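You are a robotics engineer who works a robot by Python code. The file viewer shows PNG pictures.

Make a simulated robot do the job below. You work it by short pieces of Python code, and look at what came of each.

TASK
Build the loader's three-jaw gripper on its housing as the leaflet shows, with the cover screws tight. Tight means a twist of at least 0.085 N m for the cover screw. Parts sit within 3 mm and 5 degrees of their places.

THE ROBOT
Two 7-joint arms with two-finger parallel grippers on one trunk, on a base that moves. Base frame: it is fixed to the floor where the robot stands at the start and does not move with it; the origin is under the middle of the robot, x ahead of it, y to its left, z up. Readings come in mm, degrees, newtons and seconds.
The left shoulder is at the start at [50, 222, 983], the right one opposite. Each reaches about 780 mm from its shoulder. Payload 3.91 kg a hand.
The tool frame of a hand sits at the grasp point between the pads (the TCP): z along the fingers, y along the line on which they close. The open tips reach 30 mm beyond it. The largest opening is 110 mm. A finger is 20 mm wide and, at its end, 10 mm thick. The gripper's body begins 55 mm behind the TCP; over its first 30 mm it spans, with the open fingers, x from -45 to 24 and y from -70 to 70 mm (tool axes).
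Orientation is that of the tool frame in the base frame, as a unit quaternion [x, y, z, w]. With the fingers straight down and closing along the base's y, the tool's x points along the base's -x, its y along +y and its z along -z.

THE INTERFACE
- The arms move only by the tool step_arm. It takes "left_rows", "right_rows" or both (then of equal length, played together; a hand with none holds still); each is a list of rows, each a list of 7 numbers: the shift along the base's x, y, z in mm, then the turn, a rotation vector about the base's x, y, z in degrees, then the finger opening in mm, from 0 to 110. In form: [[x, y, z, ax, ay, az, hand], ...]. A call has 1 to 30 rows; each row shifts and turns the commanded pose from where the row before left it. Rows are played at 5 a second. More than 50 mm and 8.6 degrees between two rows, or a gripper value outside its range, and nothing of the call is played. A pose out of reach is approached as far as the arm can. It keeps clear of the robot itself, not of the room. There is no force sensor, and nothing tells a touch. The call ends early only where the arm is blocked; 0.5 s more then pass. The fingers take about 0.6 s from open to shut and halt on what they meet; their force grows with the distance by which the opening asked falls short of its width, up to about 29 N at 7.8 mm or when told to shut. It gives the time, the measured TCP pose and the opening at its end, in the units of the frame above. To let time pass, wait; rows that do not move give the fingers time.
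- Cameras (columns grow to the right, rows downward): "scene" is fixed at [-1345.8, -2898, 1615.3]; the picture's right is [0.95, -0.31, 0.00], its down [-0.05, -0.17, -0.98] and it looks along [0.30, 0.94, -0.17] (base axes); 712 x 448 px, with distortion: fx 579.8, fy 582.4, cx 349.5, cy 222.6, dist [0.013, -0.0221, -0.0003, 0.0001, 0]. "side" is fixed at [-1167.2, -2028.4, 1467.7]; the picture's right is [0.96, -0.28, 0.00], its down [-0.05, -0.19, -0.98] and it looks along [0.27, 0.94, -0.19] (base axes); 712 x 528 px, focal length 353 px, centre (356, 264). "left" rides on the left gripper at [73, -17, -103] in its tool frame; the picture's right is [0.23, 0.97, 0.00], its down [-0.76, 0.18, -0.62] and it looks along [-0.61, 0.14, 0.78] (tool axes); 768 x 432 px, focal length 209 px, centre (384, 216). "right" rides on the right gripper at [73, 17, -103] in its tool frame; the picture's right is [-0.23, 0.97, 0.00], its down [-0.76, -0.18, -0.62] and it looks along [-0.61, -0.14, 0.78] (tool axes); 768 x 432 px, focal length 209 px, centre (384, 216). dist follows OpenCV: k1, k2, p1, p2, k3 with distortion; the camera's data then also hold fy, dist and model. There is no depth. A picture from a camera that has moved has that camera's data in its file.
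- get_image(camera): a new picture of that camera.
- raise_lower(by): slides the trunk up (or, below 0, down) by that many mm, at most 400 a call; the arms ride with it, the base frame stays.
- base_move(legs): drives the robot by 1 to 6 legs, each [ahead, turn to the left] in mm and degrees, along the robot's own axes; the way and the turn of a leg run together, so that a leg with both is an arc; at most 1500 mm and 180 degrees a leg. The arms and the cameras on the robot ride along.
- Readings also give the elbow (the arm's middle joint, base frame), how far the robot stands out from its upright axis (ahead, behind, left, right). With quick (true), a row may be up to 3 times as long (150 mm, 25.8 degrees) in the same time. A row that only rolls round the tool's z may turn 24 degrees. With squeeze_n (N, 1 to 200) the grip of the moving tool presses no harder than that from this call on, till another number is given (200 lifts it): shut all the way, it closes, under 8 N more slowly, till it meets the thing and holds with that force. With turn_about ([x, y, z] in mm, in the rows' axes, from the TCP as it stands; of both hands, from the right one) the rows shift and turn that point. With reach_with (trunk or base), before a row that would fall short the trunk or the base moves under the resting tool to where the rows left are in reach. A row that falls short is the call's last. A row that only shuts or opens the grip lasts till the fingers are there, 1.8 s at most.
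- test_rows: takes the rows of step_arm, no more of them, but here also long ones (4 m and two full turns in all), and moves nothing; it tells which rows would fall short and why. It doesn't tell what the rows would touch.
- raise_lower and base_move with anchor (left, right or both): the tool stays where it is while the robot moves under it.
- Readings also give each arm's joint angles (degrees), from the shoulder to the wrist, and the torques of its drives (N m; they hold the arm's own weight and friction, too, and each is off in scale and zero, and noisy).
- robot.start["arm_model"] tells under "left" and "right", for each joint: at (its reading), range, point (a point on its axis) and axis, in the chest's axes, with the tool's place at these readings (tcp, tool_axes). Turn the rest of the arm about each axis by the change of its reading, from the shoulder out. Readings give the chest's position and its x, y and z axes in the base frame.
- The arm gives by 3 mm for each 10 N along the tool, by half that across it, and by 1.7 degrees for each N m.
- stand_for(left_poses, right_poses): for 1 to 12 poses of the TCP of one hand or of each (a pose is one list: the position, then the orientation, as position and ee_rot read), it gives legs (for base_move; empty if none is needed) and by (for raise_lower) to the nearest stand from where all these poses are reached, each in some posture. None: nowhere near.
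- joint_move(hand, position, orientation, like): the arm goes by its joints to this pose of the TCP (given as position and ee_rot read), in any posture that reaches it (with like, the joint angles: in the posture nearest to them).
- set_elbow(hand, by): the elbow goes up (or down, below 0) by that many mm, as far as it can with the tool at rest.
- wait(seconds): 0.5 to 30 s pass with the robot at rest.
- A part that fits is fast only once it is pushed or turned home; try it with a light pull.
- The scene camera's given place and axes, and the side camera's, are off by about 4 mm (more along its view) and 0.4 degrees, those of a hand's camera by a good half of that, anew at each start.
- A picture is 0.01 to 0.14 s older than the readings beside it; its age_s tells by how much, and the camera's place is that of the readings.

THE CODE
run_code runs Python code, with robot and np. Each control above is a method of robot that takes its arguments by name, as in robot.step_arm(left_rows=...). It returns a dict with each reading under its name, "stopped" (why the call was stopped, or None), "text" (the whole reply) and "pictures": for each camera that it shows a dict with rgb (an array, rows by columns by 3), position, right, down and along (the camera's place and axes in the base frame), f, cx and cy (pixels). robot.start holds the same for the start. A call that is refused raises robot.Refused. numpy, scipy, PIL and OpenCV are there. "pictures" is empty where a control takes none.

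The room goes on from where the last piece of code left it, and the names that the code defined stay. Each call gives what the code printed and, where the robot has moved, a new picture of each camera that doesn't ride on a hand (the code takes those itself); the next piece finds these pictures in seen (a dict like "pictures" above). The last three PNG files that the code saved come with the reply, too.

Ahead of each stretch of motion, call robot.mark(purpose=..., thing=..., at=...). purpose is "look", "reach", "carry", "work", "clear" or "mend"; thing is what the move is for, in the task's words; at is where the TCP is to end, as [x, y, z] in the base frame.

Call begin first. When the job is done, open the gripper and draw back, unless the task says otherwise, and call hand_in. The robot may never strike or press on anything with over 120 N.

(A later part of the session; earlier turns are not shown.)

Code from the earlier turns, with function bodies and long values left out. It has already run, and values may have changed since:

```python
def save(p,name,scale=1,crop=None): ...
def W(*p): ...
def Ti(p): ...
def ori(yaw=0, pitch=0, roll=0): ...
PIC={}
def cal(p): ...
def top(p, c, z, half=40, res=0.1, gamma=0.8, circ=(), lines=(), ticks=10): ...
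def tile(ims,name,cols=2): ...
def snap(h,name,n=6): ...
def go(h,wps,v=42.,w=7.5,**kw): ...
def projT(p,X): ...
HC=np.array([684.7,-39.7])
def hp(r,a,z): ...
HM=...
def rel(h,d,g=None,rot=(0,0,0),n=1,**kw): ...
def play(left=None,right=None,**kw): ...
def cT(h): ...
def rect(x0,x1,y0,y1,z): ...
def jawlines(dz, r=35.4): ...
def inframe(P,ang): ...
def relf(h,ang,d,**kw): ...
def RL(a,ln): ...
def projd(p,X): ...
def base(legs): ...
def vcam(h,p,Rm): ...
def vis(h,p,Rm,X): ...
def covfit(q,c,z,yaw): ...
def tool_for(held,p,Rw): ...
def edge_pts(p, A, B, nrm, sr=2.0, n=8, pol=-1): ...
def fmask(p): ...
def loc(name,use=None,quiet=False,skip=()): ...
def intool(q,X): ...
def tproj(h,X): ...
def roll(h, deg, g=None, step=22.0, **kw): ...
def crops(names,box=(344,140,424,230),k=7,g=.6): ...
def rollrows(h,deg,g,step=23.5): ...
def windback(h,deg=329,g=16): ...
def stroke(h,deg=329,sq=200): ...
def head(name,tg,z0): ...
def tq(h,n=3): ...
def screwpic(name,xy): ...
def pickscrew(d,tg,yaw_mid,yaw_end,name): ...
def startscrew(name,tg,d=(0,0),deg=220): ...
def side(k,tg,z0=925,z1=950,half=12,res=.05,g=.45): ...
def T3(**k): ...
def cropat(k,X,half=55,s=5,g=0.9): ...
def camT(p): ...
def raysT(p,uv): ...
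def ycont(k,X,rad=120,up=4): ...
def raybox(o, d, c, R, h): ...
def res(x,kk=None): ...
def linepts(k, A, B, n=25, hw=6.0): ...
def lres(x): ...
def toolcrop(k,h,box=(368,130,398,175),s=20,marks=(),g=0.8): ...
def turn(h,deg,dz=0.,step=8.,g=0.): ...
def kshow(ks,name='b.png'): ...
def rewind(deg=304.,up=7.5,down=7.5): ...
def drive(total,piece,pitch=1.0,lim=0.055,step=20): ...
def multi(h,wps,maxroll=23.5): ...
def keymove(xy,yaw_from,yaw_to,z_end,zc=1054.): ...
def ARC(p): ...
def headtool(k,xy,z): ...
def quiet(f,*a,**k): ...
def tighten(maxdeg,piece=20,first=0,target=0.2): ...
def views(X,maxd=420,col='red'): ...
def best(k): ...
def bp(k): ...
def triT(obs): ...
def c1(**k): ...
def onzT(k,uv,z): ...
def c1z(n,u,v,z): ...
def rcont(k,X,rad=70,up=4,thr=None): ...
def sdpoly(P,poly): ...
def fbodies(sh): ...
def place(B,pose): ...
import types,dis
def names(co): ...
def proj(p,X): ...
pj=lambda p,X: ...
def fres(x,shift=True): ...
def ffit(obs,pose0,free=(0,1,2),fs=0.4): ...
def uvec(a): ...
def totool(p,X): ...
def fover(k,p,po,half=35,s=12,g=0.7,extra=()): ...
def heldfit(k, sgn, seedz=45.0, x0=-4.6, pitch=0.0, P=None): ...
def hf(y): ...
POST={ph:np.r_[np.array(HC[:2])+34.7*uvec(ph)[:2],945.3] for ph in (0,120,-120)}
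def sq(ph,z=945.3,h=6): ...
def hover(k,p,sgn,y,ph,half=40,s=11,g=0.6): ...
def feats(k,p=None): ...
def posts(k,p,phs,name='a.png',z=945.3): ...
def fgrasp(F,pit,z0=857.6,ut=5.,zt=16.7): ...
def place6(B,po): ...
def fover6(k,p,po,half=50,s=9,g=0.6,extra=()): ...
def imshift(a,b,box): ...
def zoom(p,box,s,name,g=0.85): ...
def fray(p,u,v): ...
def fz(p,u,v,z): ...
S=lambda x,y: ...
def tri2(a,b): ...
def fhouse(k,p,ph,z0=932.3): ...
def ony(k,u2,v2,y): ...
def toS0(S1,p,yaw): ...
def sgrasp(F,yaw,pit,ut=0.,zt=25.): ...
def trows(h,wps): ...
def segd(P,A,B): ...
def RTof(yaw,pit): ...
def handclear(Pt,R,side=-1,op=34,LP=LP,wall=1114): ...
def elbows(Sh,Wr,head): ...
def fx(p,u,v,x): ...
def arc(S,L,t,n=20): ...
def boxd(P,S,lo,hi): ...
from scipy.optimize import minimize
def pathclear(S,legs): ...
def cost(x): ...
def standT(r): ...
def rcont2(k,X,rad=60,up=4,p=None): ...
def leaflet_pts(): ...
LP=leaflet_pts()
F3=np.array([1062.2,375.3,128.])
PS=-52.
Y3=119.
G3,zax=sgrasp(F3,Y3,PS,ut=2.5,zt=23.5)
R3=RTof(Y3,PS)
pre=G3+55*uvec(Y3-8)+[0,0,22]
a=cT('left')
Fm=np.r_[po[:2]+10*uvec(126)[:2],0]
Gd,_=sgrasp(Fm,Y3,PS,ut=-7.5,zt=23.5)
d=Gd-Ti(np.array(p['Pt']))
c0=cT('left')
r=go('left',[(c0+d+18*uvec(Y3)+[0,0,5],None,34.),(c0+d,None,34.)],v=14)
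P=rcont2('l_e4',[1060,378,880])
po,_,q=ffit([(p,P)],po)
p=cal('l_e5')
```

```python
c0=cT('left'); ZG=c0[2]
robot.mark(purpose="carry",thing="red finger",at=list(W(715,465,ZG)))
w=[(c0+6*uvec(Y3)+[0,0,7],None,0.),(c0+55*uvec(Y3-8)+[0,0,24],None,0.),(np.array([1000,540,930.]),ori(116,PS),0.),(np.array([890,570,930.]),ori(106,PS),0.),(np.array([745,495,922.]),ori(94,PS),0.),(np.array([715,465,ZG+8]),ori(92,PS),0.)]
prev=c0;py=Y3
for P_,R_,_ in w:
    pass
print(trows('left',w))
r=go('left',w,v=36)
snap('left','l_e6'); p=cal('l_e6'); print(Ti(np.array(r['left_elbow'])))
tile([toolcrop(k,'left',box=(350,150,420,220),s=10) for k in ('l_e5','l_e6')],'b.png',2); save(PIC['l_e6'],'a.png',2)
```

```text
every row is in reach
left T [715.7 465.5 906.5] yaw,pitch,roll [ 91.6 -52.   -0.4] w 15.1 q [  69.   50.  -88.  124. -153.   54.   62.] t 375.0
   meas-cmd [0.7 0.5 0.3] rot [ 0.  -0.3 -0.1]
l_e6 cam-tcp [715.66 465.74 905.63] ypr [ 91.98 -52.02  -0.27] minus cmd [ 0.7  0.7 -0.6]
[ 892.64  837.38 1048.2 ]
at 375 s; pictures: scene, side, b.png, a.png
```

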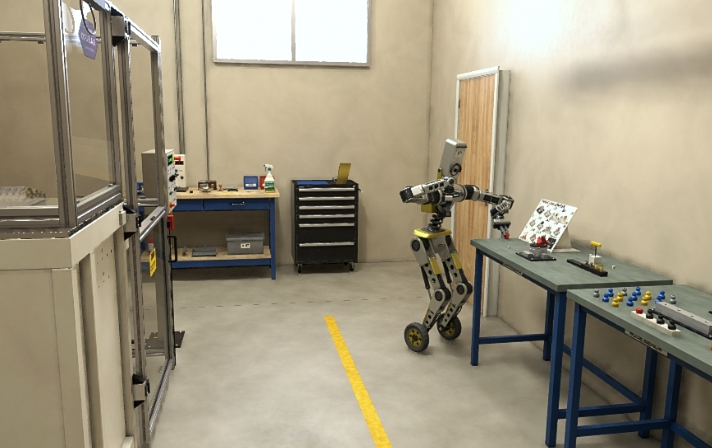

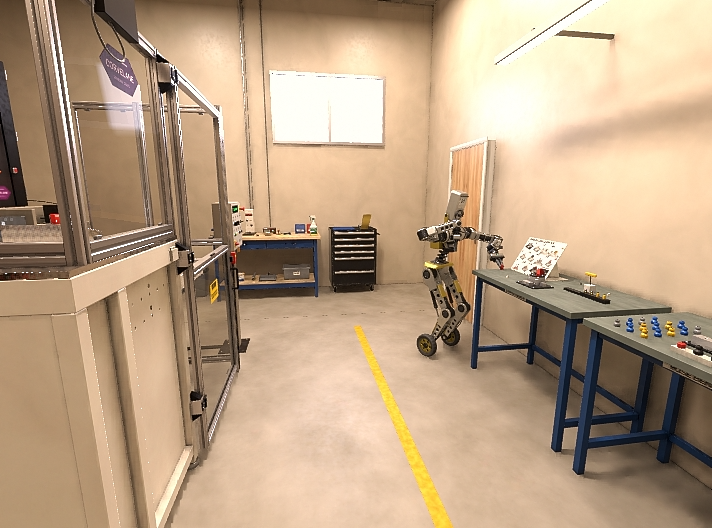

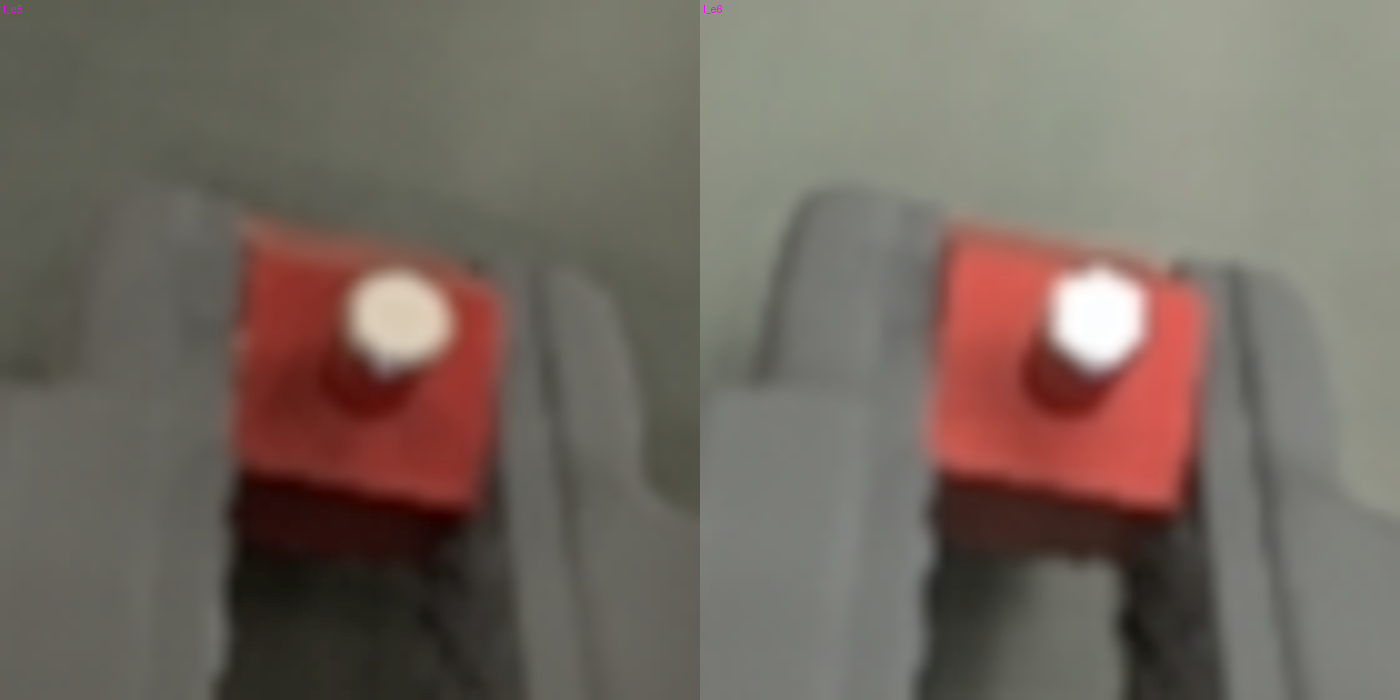

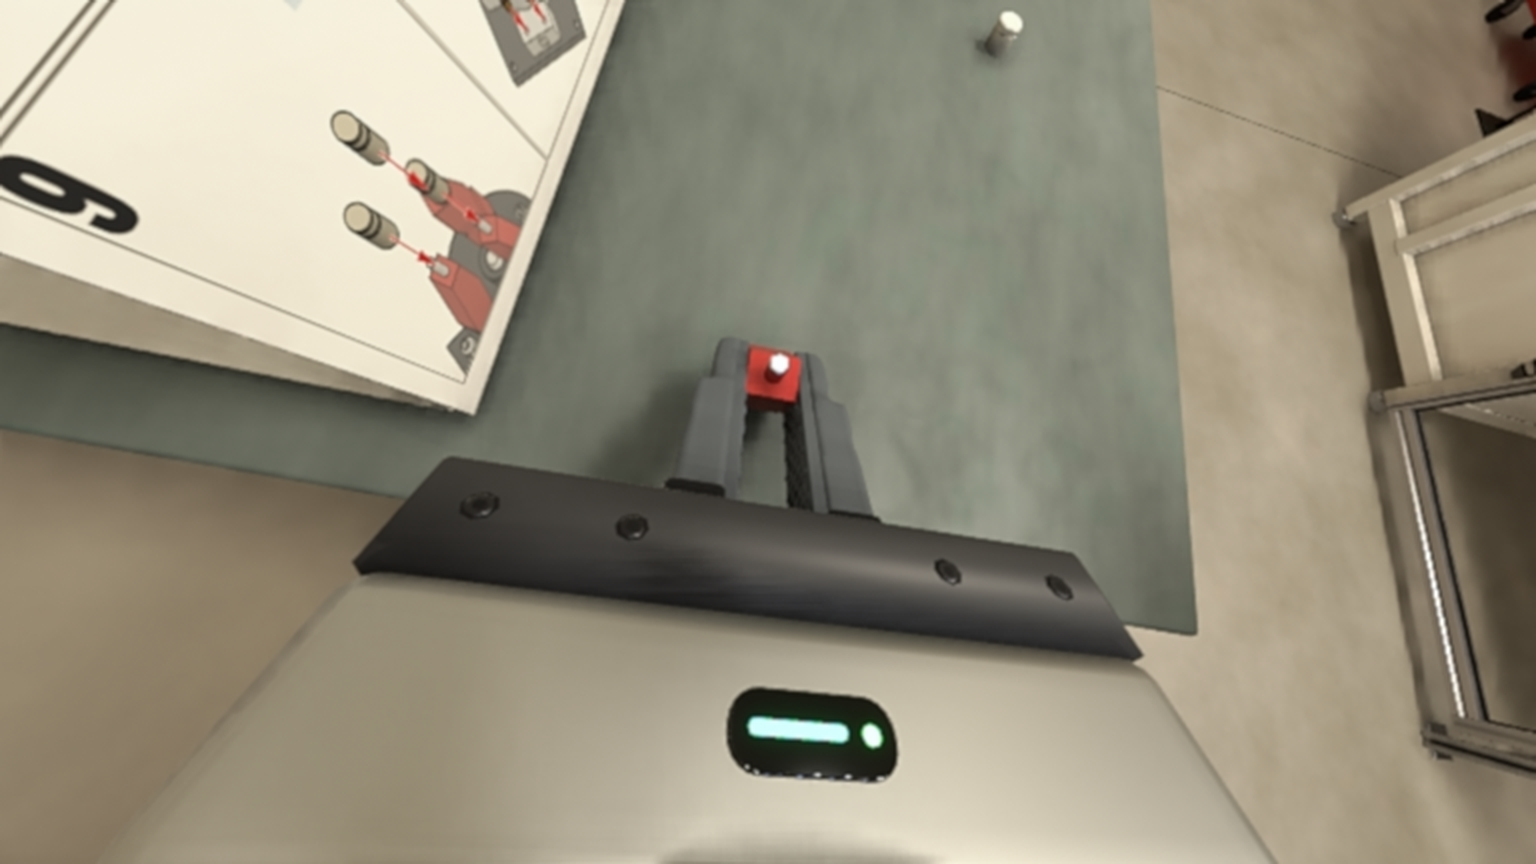

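```python
c0=cT('left')
go('left',[(np.array([c0[0],c0[1],ZG-0.3]),None,0.)],v=4.5)
play(left=[[0,0,0,0,0,0,32.]])
snap('left','l_e7'); p=cal('l_e7')
Fb=np.array([716.6,438.5,92.])
robot.mark(purpose="reach",thing="red finger",at=list(W(716.5,442.5,903)))
w=[]
for f_ in (0.34,0.67,1.0):
    pit=PS*(1-f_); Gq,_=sgrasp(Fb,92,pit,ut=4.,zt=23.5-7*f_); w.append((Gq+[-0.7,-0.7,0],ori(92,pit),32.))
r=go('left',w,w=8.0)
snap('left','l_e8'); p=cal('l_e8')
P=rcont2('l_e8',[716.5,442,880]); po,_,q=ffit([(p,P)],Fb); print(po,q,totool(p,[*po[:2],857.6]))
P_=rcont('l_e8',[716.5,442,880],rad=55); print(len(P_),ffit([(p,P_)],po))
tile([fover6('l_e8',p,[po[0],po[1],po[2],857.6,0,0],half=45,s=10),fover6('l_e7',cal('l_e7'),[po[0],po[1],po[2],857.6,0,0],half=45,s=10)],'b.png',2)
```

```text
left T [716.4 466.8 899. ] yaw,pitch,roll [ 91.8 -52.1  -0.4] w 15.1 q [  68.   50.  -88.  123. -155.   53.   62.] t 375.8
   meas-cmd [1.4 1.8 1.1] rot [-0.1 -0.3  0.1]
left T [716.9 466.2 898. ] yaw,pitch,roll [ 91.8 -52.1  -0.3] w 32.2 q [  68.   50.  -88.  123. -155.   53.   62.] t 376.3
   meas-cmd [1.9 1.2 0.1] rot [-0.1 -0.2  0.1]
l_e7 cam-tcp [716.91 467.1  898.88] ypr [ 91.93 -52.08  -0.25] minus cmd [1.9 2.1 0.9]
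left T [715.9 443.4 903.3] yaw,pitch,roll [91.8 -0.1  0.2] w 32.2 q [ 86.  23. -90.  83. -94.  88.  31.] t 378.4
   meas-cmd [ 0.2  1.6 -0.3] rot [-0.1  0.2 -0.2]
l_e8 cam-tcp [717.85 442.35 904.96] ypr [91.93 -0.15  0.13] minus cmd [2.1 0.5 1.4]
[717.99 443.78  94.7 ] [0.85 1.3  3.68] [-1.56 -0.29 47.35]
172 (array([718.16, 443.54,  93.71]), np.float64(9.545658390928878), array([0.24, 0.59, 1.39]))
at 378 s; pictures: scene, side, b.png
```

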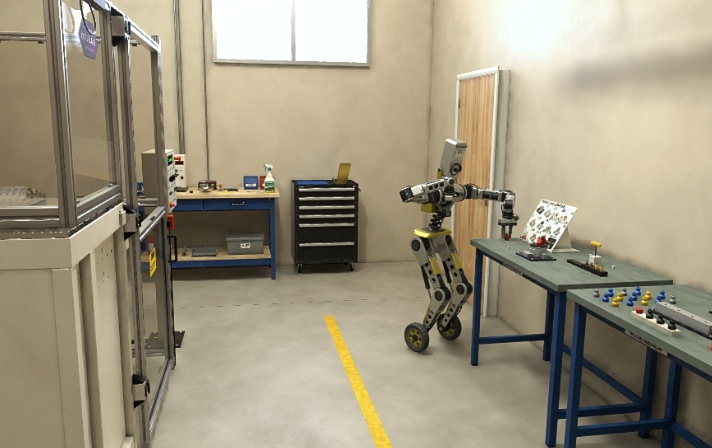

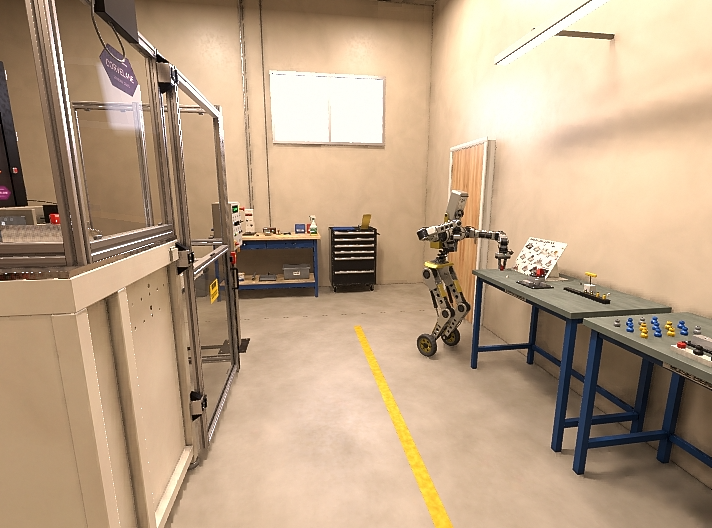

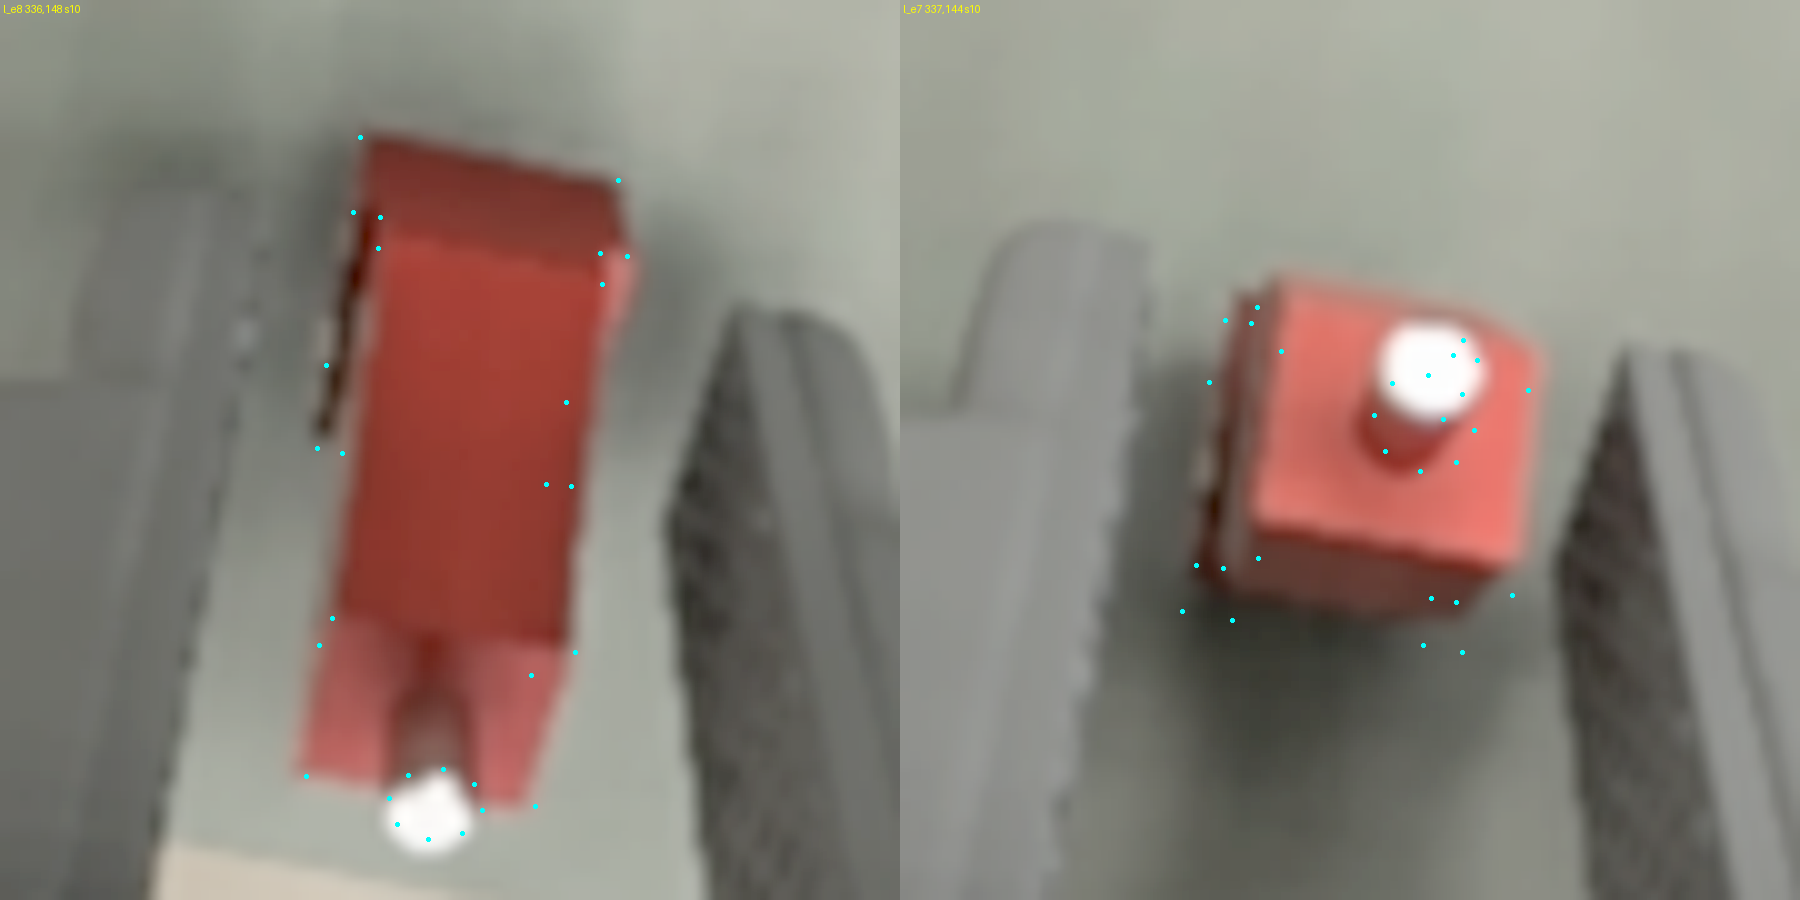

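```python
print(ffit([(p,P_)],np.r_[po,857.6],free=(0,1,2,3)))
play(left=[[0,0,0,0,0,0,0.]],squeeze_n=10)
play(left=[[0,0,0,0,0,0,0.]],squeeze_n=200)
snap('left','l_e9'); p9=cal('l_e9'); t9=Ti(np.array(p9['Pt']))
ims=[fover6('l_e9',p9,[*(t9[:2]+u_*uvec(91.9)[:2]),91.9,t9[2]-z_,0,0],half=45,s=7) for u_,z_ in [(1.2,47.3),(0.3,45.2),(-0.6,43)]]
tile(ims,'b.png',3)
```

```text
(array([718.13, 443.58,  93.64, 857.49]), np.float64(9.542273637666852), array([0.23, 0.59, 1.41]))
left T [715.9 443.2 903.4] yaw,pitch,roll [91.8 -0.   0.2] w 15.6 q [ 86.  23. -90.  83. -94.  88.  31.] t 379.9
   meas-cmd [ 0.1  1.4 -0.2] rot [-0.   0.2 -0.2]
left T [715.9 443.2 903.4] yaw,pitch,roll [91.8 -0.   0.2] w 15.5 q [ 86.  23. -90.  83. -94.  88.  31.] t 380.4
   meas-cmd [ 0.1  1.4 -0.2] rot [-0.   0.2 -0.2]
l_e9 cam-tcp [717.71 442.24 905.06] ypr [91.95 -0.14  0.09] minus cmd [1.9 0.4 1.5]
at 380 s; pictures: scene, side, b.png
```

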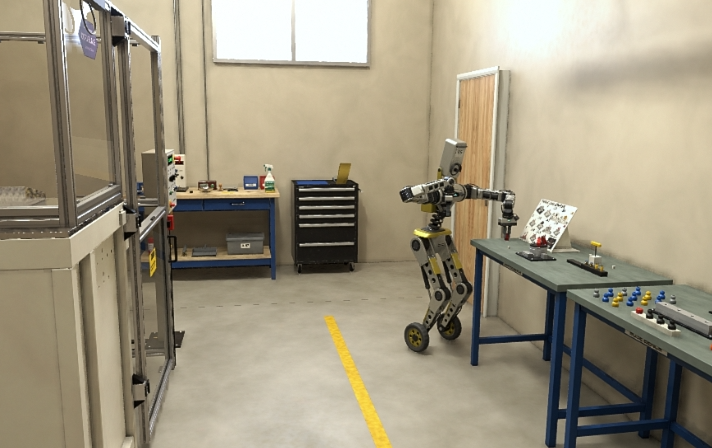

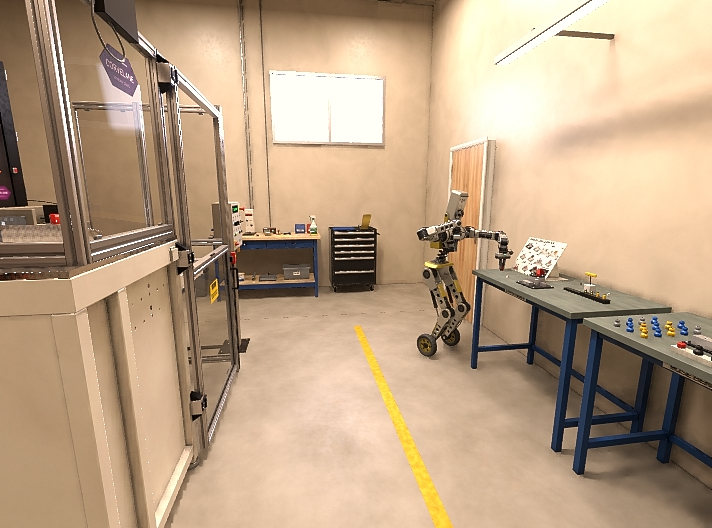

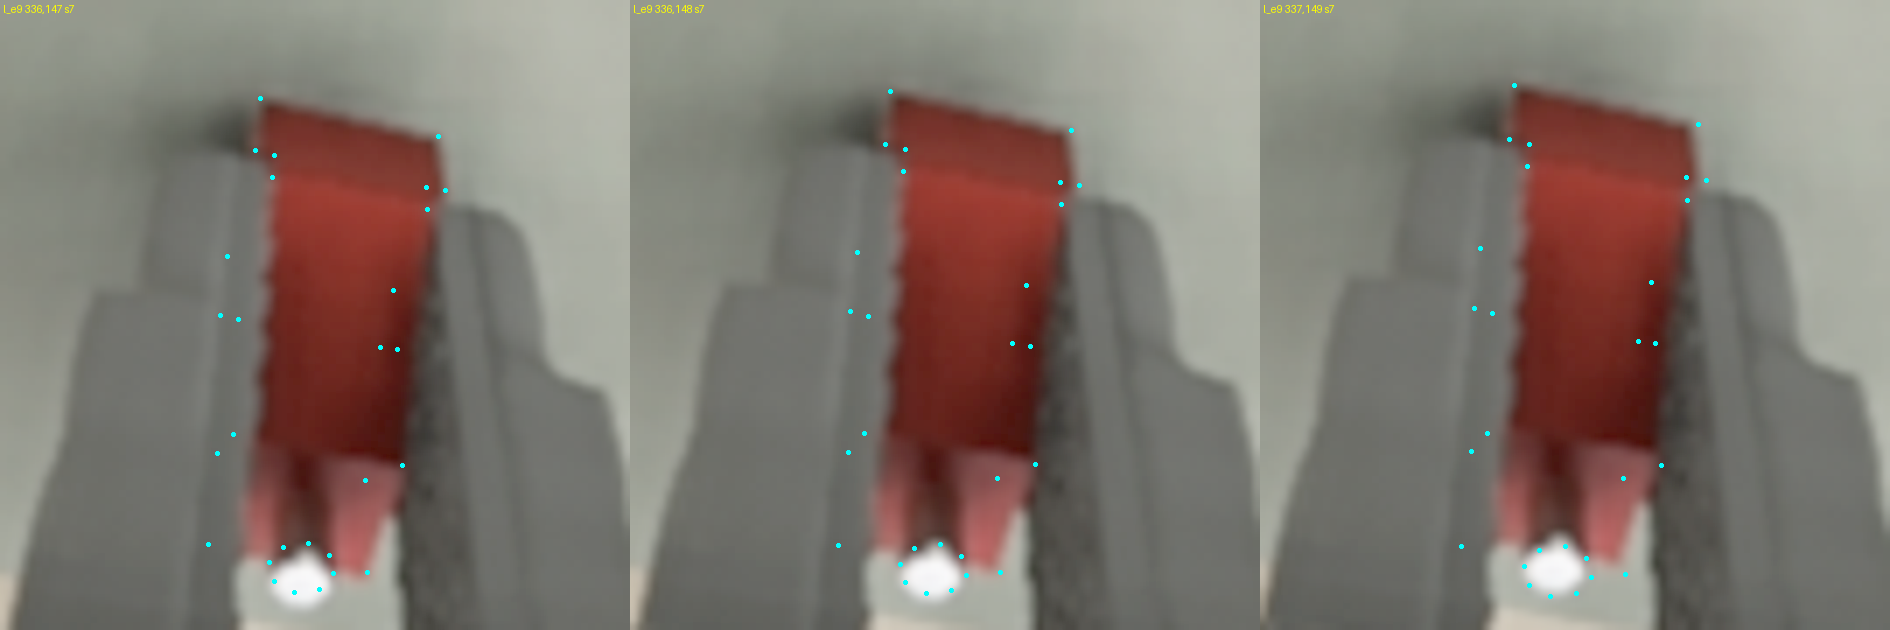

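```python
S1=standT(r); S0=S1.copy()
PT=np.r_[S1[:2]+330*uvec(S1[2])[:2]+150*uvec(S1[2]+90)[:2],1050.]
robot.mark(purpose="carry",thing="red finger",at=list(W(667.4,-9.6,977)))
c0=cT('left')
r=go('left',[(c0+[0,0,35],None,0.),(PT,ori(10),0.)],w=8.3)
S1=np.array([375,45,0.])
def cost(x):
    legs=x.reshape(3,2)*[100,10]; S,c=pathclear(S0,legs)
    return np.abs(legs[:,0]).sum()+2.5*np.abs(legs[:,1]).sum()+20*np.abs((S-S1)*[1,1,5]).sum()+20*(max(0,105-c[0])+max(0,85-c[1])+max(0,15-c[2]))
bst=None
for x0 in ([-0.84,-7.6,5.64,2.5,5.76,10.9],[-1.2,-7,5.5,2,5.6,10.9]):
    s=minimize(cost,np.array(x0),method='Nelder-Mead',options=dict(maxfev=1500,adaptive=True)); lg=s.x.reshape(3,2)*[100,10]; print(np.round(lg).tolist(),round(s.fun),[np.round(v) for v in pathclear(S0,lg)])
    if bst is None or s.fun<bst[0]: bst=(s.fun,lg)
LG=np.round(bst[1],1).tolist()
for nm,P_ in [('Lhand',(330,150)),('Lelbow',(270,420)),('Rhand',(271,-257))]:
    S_=S0.copy(); tr=[]
    for L_,t in LG:
        A=arc(S_,L_,t,4); S_=A[-1]; tr+=[tuple(np.round(a[:2]+P_[0]*uvec(a[2])[:2]+P_[1]*uvec(a[2]+90)[:2])) for a in A]
    print(nm,[(int(a),int(b)) for a,b in tr])
```

```text
left T [ 691.   619.4 1048.8] yaw,pitch,roll [9.9 0.1 0.2] w 15.5 q [101.  46. -77. 124. -71. 103. -30.] t 383.3
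   meas-cmd [-0.5  0.8 -1.2] rot [ 0.2 -0.1 -0.1]
[[-91.0, -76.0], [562.0, 24.0], [560.0, 110.0]] 1739 [array([375.,  45.,   0.]), array([105.,  85.,  20.])]
[[-115.0, -72.0], [576.0, 20.0], [561.0, 111.0]] 1759 [array([375.,  45.,   0.]), array([105., 101.,  20.])]
Lhand [(600, 553), (493, 522), (381, 526), (277, 567), (220, 451), (176, 329), (146, 203), (129, 75), (277, -11), (448, -18), (604, 55), (708, 191)]
Lelbow [(851, 669), (768, 549), (650, 463), (511, 420), (469, 329), (436, 235), (414, 137), (403, 38), (537, 83), (636, 186), (676, 322), (648, 461)]
Rhand [(190, 525), (96, 628), (40, 756), (29, 895), (-61, 751), (-135, 598), (-193, 437), (-233, 272), (-134, -4), (81, -202), (363, -278), (649, -216)]
at 383 s; pictures: scene, side
```

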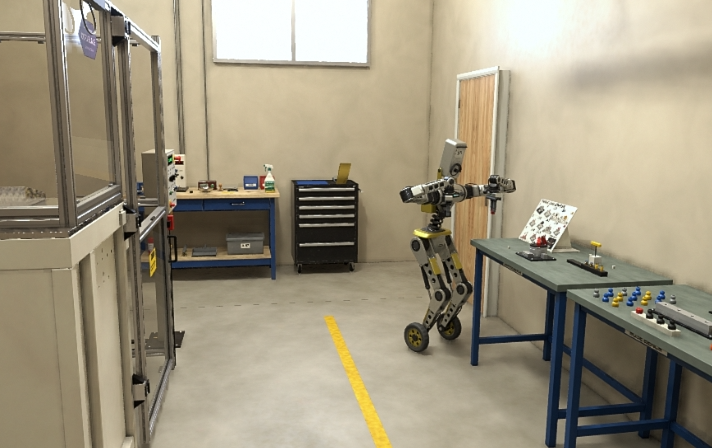

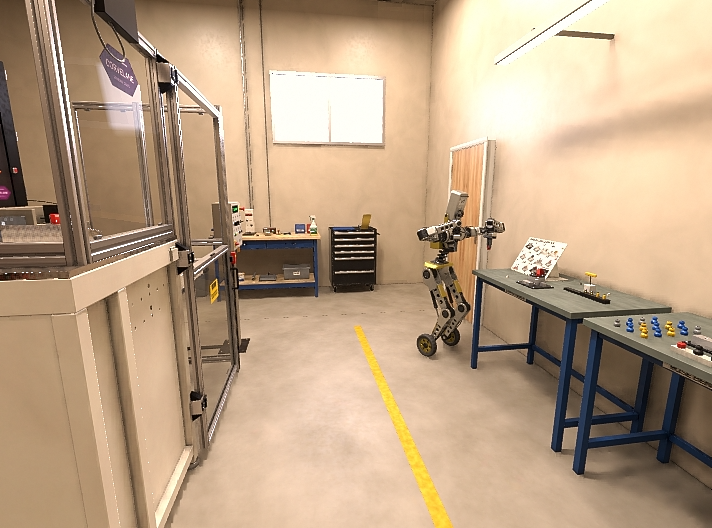

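```python
r=base(LG)
if not isinstance(r,dict): r=robot.wait(seconds=0.5)
print(r['stopped'],standT(r),cT('left'),cT('right'),r['left_joint angles'],r['right_joint angles'])
```

```text
None [371.7, -5.4, -8.5] [369.22  43.16   0.  ] chest [ 371.89   42.81 1122.4 ]
left T [ 701.1  189.2 1051.6] yaw,pitch,roll [67.9 -0.1  0.1] w 15.5 q [101.  46. -76. 124. -71. 103. -30.] t 394.5
right T [ 641.  -219.6 1057. ] yaw,pitch,roll [-141.1   -0.2    0.1] w 32.5 q [112.  74. -83. 136. -64. 105.  26.] t 394.5
None [369.22  43.16  -1.  ] [ 701.1   189.23 1051.6 ] [ 641.05 -219.61 1057.  ] [101.0, 46.3, -76.5, 124.0, -71.1, 103.0, -30.4] [112.5, 73.7, -82.6, 135.8, -64.2, 104.9, 26.3]
at 394 s; pictures: scene, side
```

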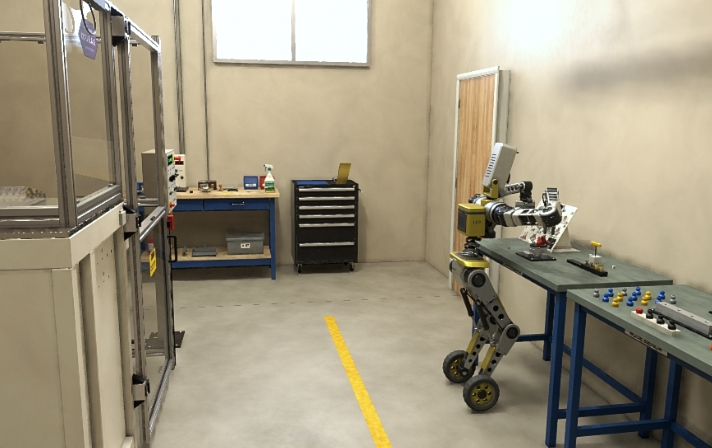

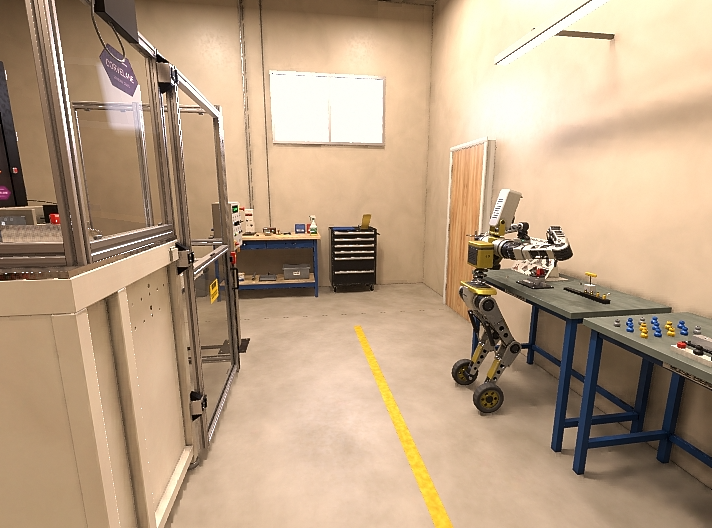

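```python
T3_=POST[120]+[-0.1,0.2,45+18]
go('left',[(np.array([670,70,1040.]),ori(-10),0.),(T3_+8*uvec(120)+[0,0,8],ori(-56),0.),(T3_,ori(-60),0.)],w=8.3)
snap('left','l_f1'); p=loc('l_f1'); save(PIC['l_f1'],'a.png',2); feats('l_f1',p)
tile([top(cal('l_f1'),HC[:2],888.6,half=100,res=0.22,circ=[]),top(p,HC[:2],936.8,half=60,res=0.133)],'b.png',2)
```

```text
left T [ 669.3   -9.9 1007.7] yaw,pitch,roll [-59.8  -0.    0. ] w 15.5 q [  96.    6.  -81.  109.  -81.   97. -135.] t 398.3
   meas-cmd [ 2.1 -0.5 -0.6] rot [ 0.  -0.   0.2]
l_f1 cam-tcp [ 669.02   -9.13 1007.27] ypr [-59.76  -0.09  -0.09] minus cmd [ 1.8  0.3 -1. ]
Traceback (most recent call last):
  File "code185", line 3, in <module>
    snap('left','l_f1'); p=loc('l_f1'); save(PIC['l_f1'],'a.png',2); feats('l_f1',p)
                           ~~~^^^^^^^^
  File "code70", line 9, in loc
    feats=[(n,X,r0,1,.15) for n,(X,r0) in HM.items()]+[(n,X,3.85,-1,.3) for n,X in PS.items()]
                                                                                   ^^^^^^^^
AttributeError: 'float' object has no attribute 'items'
at 398 s; pictures: scene, side
```

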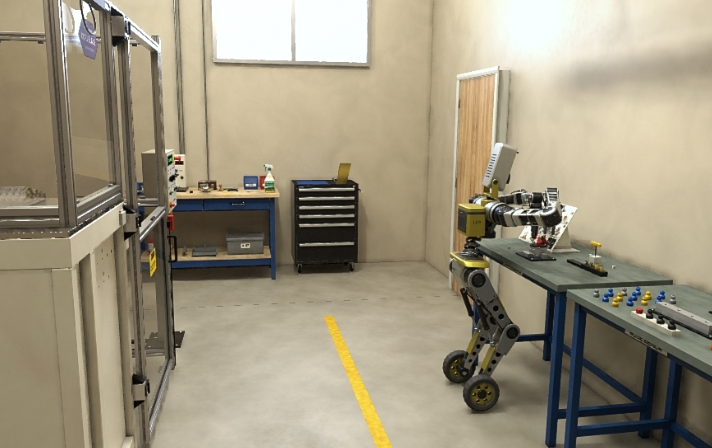

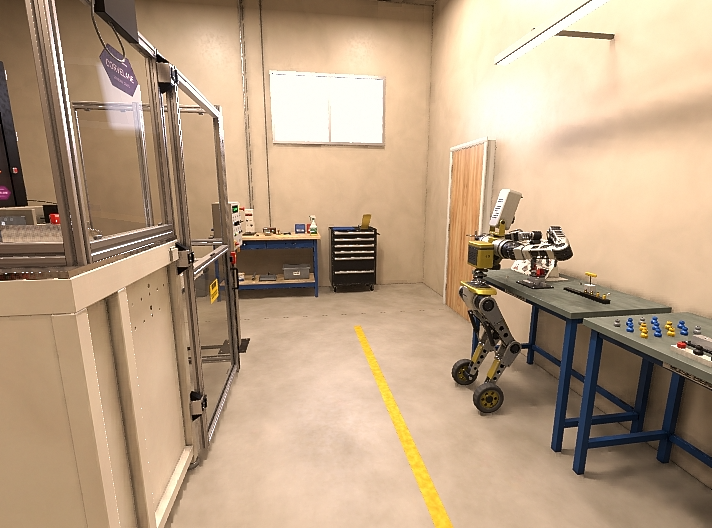

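```python
for n_,f_ in list(globals().items()):
    if isinstance(f_,types.FunctionType) and f_.__code__.co_filename.startswith('code'):
        no=int(''.join(ch for ch in f_.__code__.co_filename if ch.isdigit()))
        if no<91:
            g_=[(x,type(globals()[x]).__name__) for x in names(f_.__code__) if x in globals() and not isinstance(globals()[x],(types.FunctionType,types.ModuleType,type)) and x not in('robot','PIC','CMD','RT')]
            if g_: print(n_,g_)
print(HM)
PS={}
ims=[]
for k in ['r_k5','r_k10','r_k9','r_g16']:
    p=loc(k); ims.append(top(p,(675,-39.7),866,half=100,res=0.22))
tile(ims,'a.png',2)
```

```text
fk [('AM', 'dict')]
ik [('AM', 'dict')]
upd [('ST', 'dict')]
pose [('ST', 'dict')]
ori [('DOWN', 'ndarray')]
mkrows [('GR', 'dict')]
show [('ST', 'dict'), ('DOWN', 'ndarray')]
leaf [('up', 'ndarray')]
leafz [('up', 'ndarray')]
snap [('PN', 'dict'), ('ST', 'dict'), ('DOWN', 'ndarray')]
ob [('OBS', 'dict')]
BA [('OBS', 'dict'), ('BOBS', 'list'), ('C0', 'dict'), ('CAL', 'dict'), ('FOBS', 'list'), ('T0', 'dict')]
cal [('PN', 'dict'), ('CAL', 'dict')]
_play [('GR', 'dict')]
ch [('ST', 'dict')]
chestR [('ST', 'dict')]
ikT [('ST', 'dict')]
fkT [('ST', 'dict')]
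ik_fix [('ST', 'dict'), ('AM', 'dict')]
hp [('HC', 'ndarray')]
loc [('PN', 'dict'), ('PS', 'float'), ('EDG2', 'dict'), ('HM', 'dict')]
rel [('GR', 'dict')]
jawlines [('HZ', 'float')]
inframe [('HC', 'ndarray')]
RL [('HC', 'ndarray')]
base [('ST', 'dict')]
vcam [('CAL', 'dict')]
vis [('MASK', 'dict')]
fmask [('CAL', 'dict')]
tproj [('CAL', 'dict')]
roll [('GR', 'dict'), ('ST', 'dict')]
stroke [('ST', 'dict')]
tq [('ST', 'dict')]
pickscrew [('CZ', 'float'), ('ST', 'dict')]
startscrew [('ST', 'dict')]
{'fR': (array([614.7, -61.8, 888.6]), 4.5), 'fL': (array([614.7, -17.6, 888.6]), 4.5), 'sR': (array([ 684.7, -111.7,  892.6]), 4.4), 'sL': (array([684.7,  32.3, 892.6]), 4.4)}
loc r_k5 ['fR', 'fL', 'sR', 'sL'] ['fF', 'fLs', 'fRs', 'sLb', 'sLf', 'sLo', 'sRb', 'sRf', 'sRo'] shift [-0.02 -0.47 -0.39] rms 0.67 TCP [ 703.32  -72.47 1043.42] minus cmd [ 0.12 -1.07 -1.08]
loc r_k10 ['fR', 'fL', 'sR'] ['fF', 'fLs', 'fRs', 'sLf', 'sLo', 'sRb', 'sRf', 'sRo'] shift [ 0.59  0.39 -0.21] rms 0.41 TCP [ 703.42  -72.15 1034.06] minus cmd [ 0.42 -1.25  0.86]
loc r_k9 ['fR', 'fL', 'sR'] ['fF', 'fLs', 'fRs', 'sRb', 'sRf', 'sRo'] shift [ 0.97 -0.13 -0.24] rms 0.52 TCP [ 703.83  -71.85 1034.2 ] minus cmd [ 0.83 -0.95  1.5 ]
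loc r_g16 ['sR', 'sL'] ['sLb', 'sLf', 'sLo', 'sRb', 'sRf', 'sRo'] shift [ 1.37  0.37 -0.55] rms 0.8 TCP [ 702.03 -100.96 1052.71] minus cmd [ 2.03 -0.96 -2.29]
at 398 s; pictures: a.png
```

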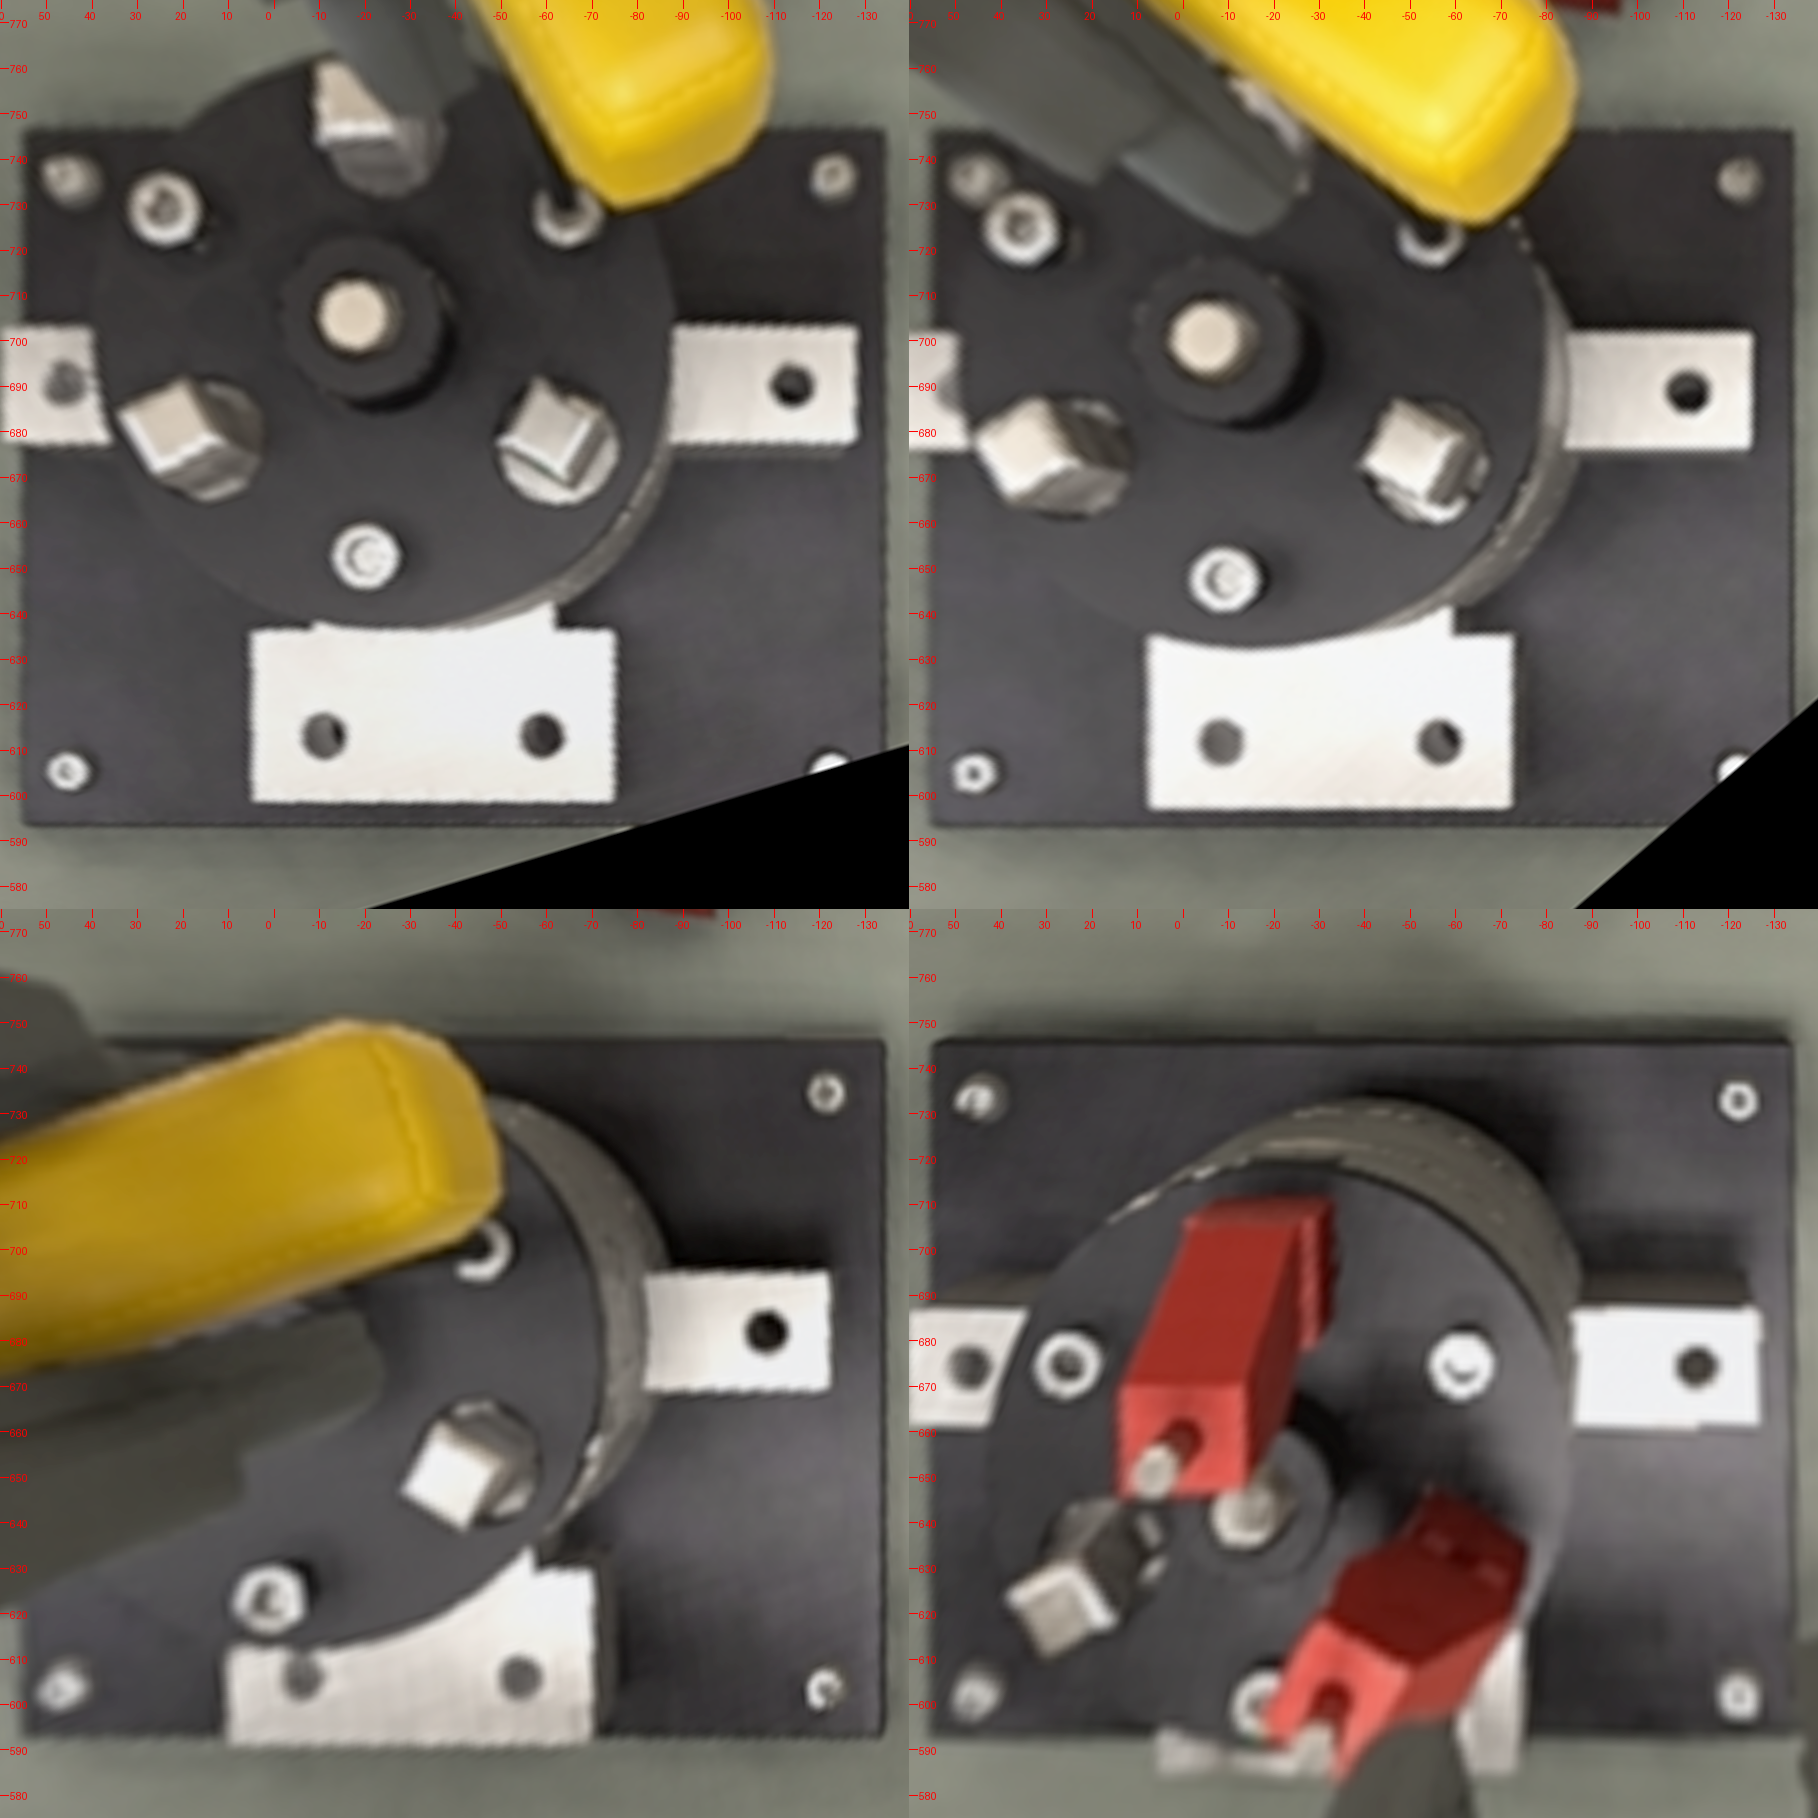

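```python
for z in (868.5,870.5):
    PS={'pFL':np.array([604.9,43.0,z]),'pFR':np.array([604.9,-122.2,z]),'pBL':np.array([734.6,43.0,z]),'pBR':np.array([734.6,-122.2,z])}
    for k in ['r_k5','r_k9','r_g16']: _=loc(k)
p=loc('l_f1'); save(PIC['l_f1'],'a.png',2); feats('l_f1',p)
tile([top(cal('l_f1'),HC[:2],892.6,half=100,res=0.22),top(p,HC[:2],892.6,half=100,res=0.22)],'b.png',2)
```

```text
loc r_k5 ['fR', 'fL', 'sR', 'sL', 'pFL', 'pBR'] ['fF', 'fLs', 'fRs', 'sLb', 'sLf', 'sLo', 'sRb', 'sRf', 'sRo'] shift [ 0.   -0.45 -0.53] rms 0.83 TCP [ 703.33  -72.44 1043.27] minus cmd [ 0.13 -1.04 -1.23]
loc r_k9 ['fR', 'fL', 'sR', 'pFR', 'pBR'] ['fF', 'fLs', 'fRs', 'sRb', 'sRf', 'sRo'] shift [ 0.96 -0.07  0.03] rms 0.78 TCP [ 703.86  -71.86 1034.42] minus cmd [ 0.86 -0.96  1.72]
loc r_g16 ['sR', 'sL'] ['sLb', 'sLf', 'sLo', 'sRb', 'sRf', 'sRo'] shift [ 1.35  0.38 -0.57] rms 0.79 TCP [ 702.01 -100.95 1052.69] minus cmd [ 2.01 -0.95 -2.31]
loc r_k5 ['fR', 'fL', 'sR', 'sL', 'pFL', 'pBL', 'pBR'] ['fF', 'fLs', 'fRs', 'sLb', 'sLf', 'sLo', 'sRb', 'sRf', 'sRo'] shift [ 0.05 -0.5  -0.41] rms 0.81 TCP [ 703.35  -72.47 1043.39] minus cmd [ 0.15 -1.07 -1.11]
loc r_k9 ['fR', 'fL', 'sR', 'pFR', 'pBR'] ['fF', 'fLs', 'fRs', 'sRb', 'sRf', 'sRo'] shift [1.02 0.1  0.46] rms 0.68 TCP [ 703.94  -71.81 1034.75] minus cmd [ 0.94 -0.91  2.05]
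loc r_g16 ['sR', 'sL', 'pFL', 'pFR', 'pBR'] ['sLb', 'sLf', 'sLo', 'sRb', 'sRf', 'sRo'] shift [ 0.18  0.13 -0.03] rms 0.92 TCP [ 701.29 -101.15 1052.8 ] minus cmd [ 1.29 -1.15 -2.2 ]
loc l_f1 ['fR', 'fL', 'sL', 'pFL', 'pFR', 'pBL'] ['fF', 'fLs', 'fRs', 'sLb', 'sLf', 'sLo'] shift [-0.05  0.25 -0.51] rms 1.13 TCP [ 668.97   -8.82 1006.73] minus cmd [ 1.72  0.62 -1.57]
   ('rod', array([ 0.05, -0.6 ]), np.float64(5.95), 0.19, 1)
   ('s1', array([ 0.63, -0.06]), np.float64(5.98), 0.21, 3)
   ('s2', array([ 0.09, -0.51]), np.float64(5.69), 0.5, 3)
   ('s3', array([-0.13, -0.19]), np.float64(5.11), 1.0, 73)
at 398 s; pictures: a.png, b.png
```

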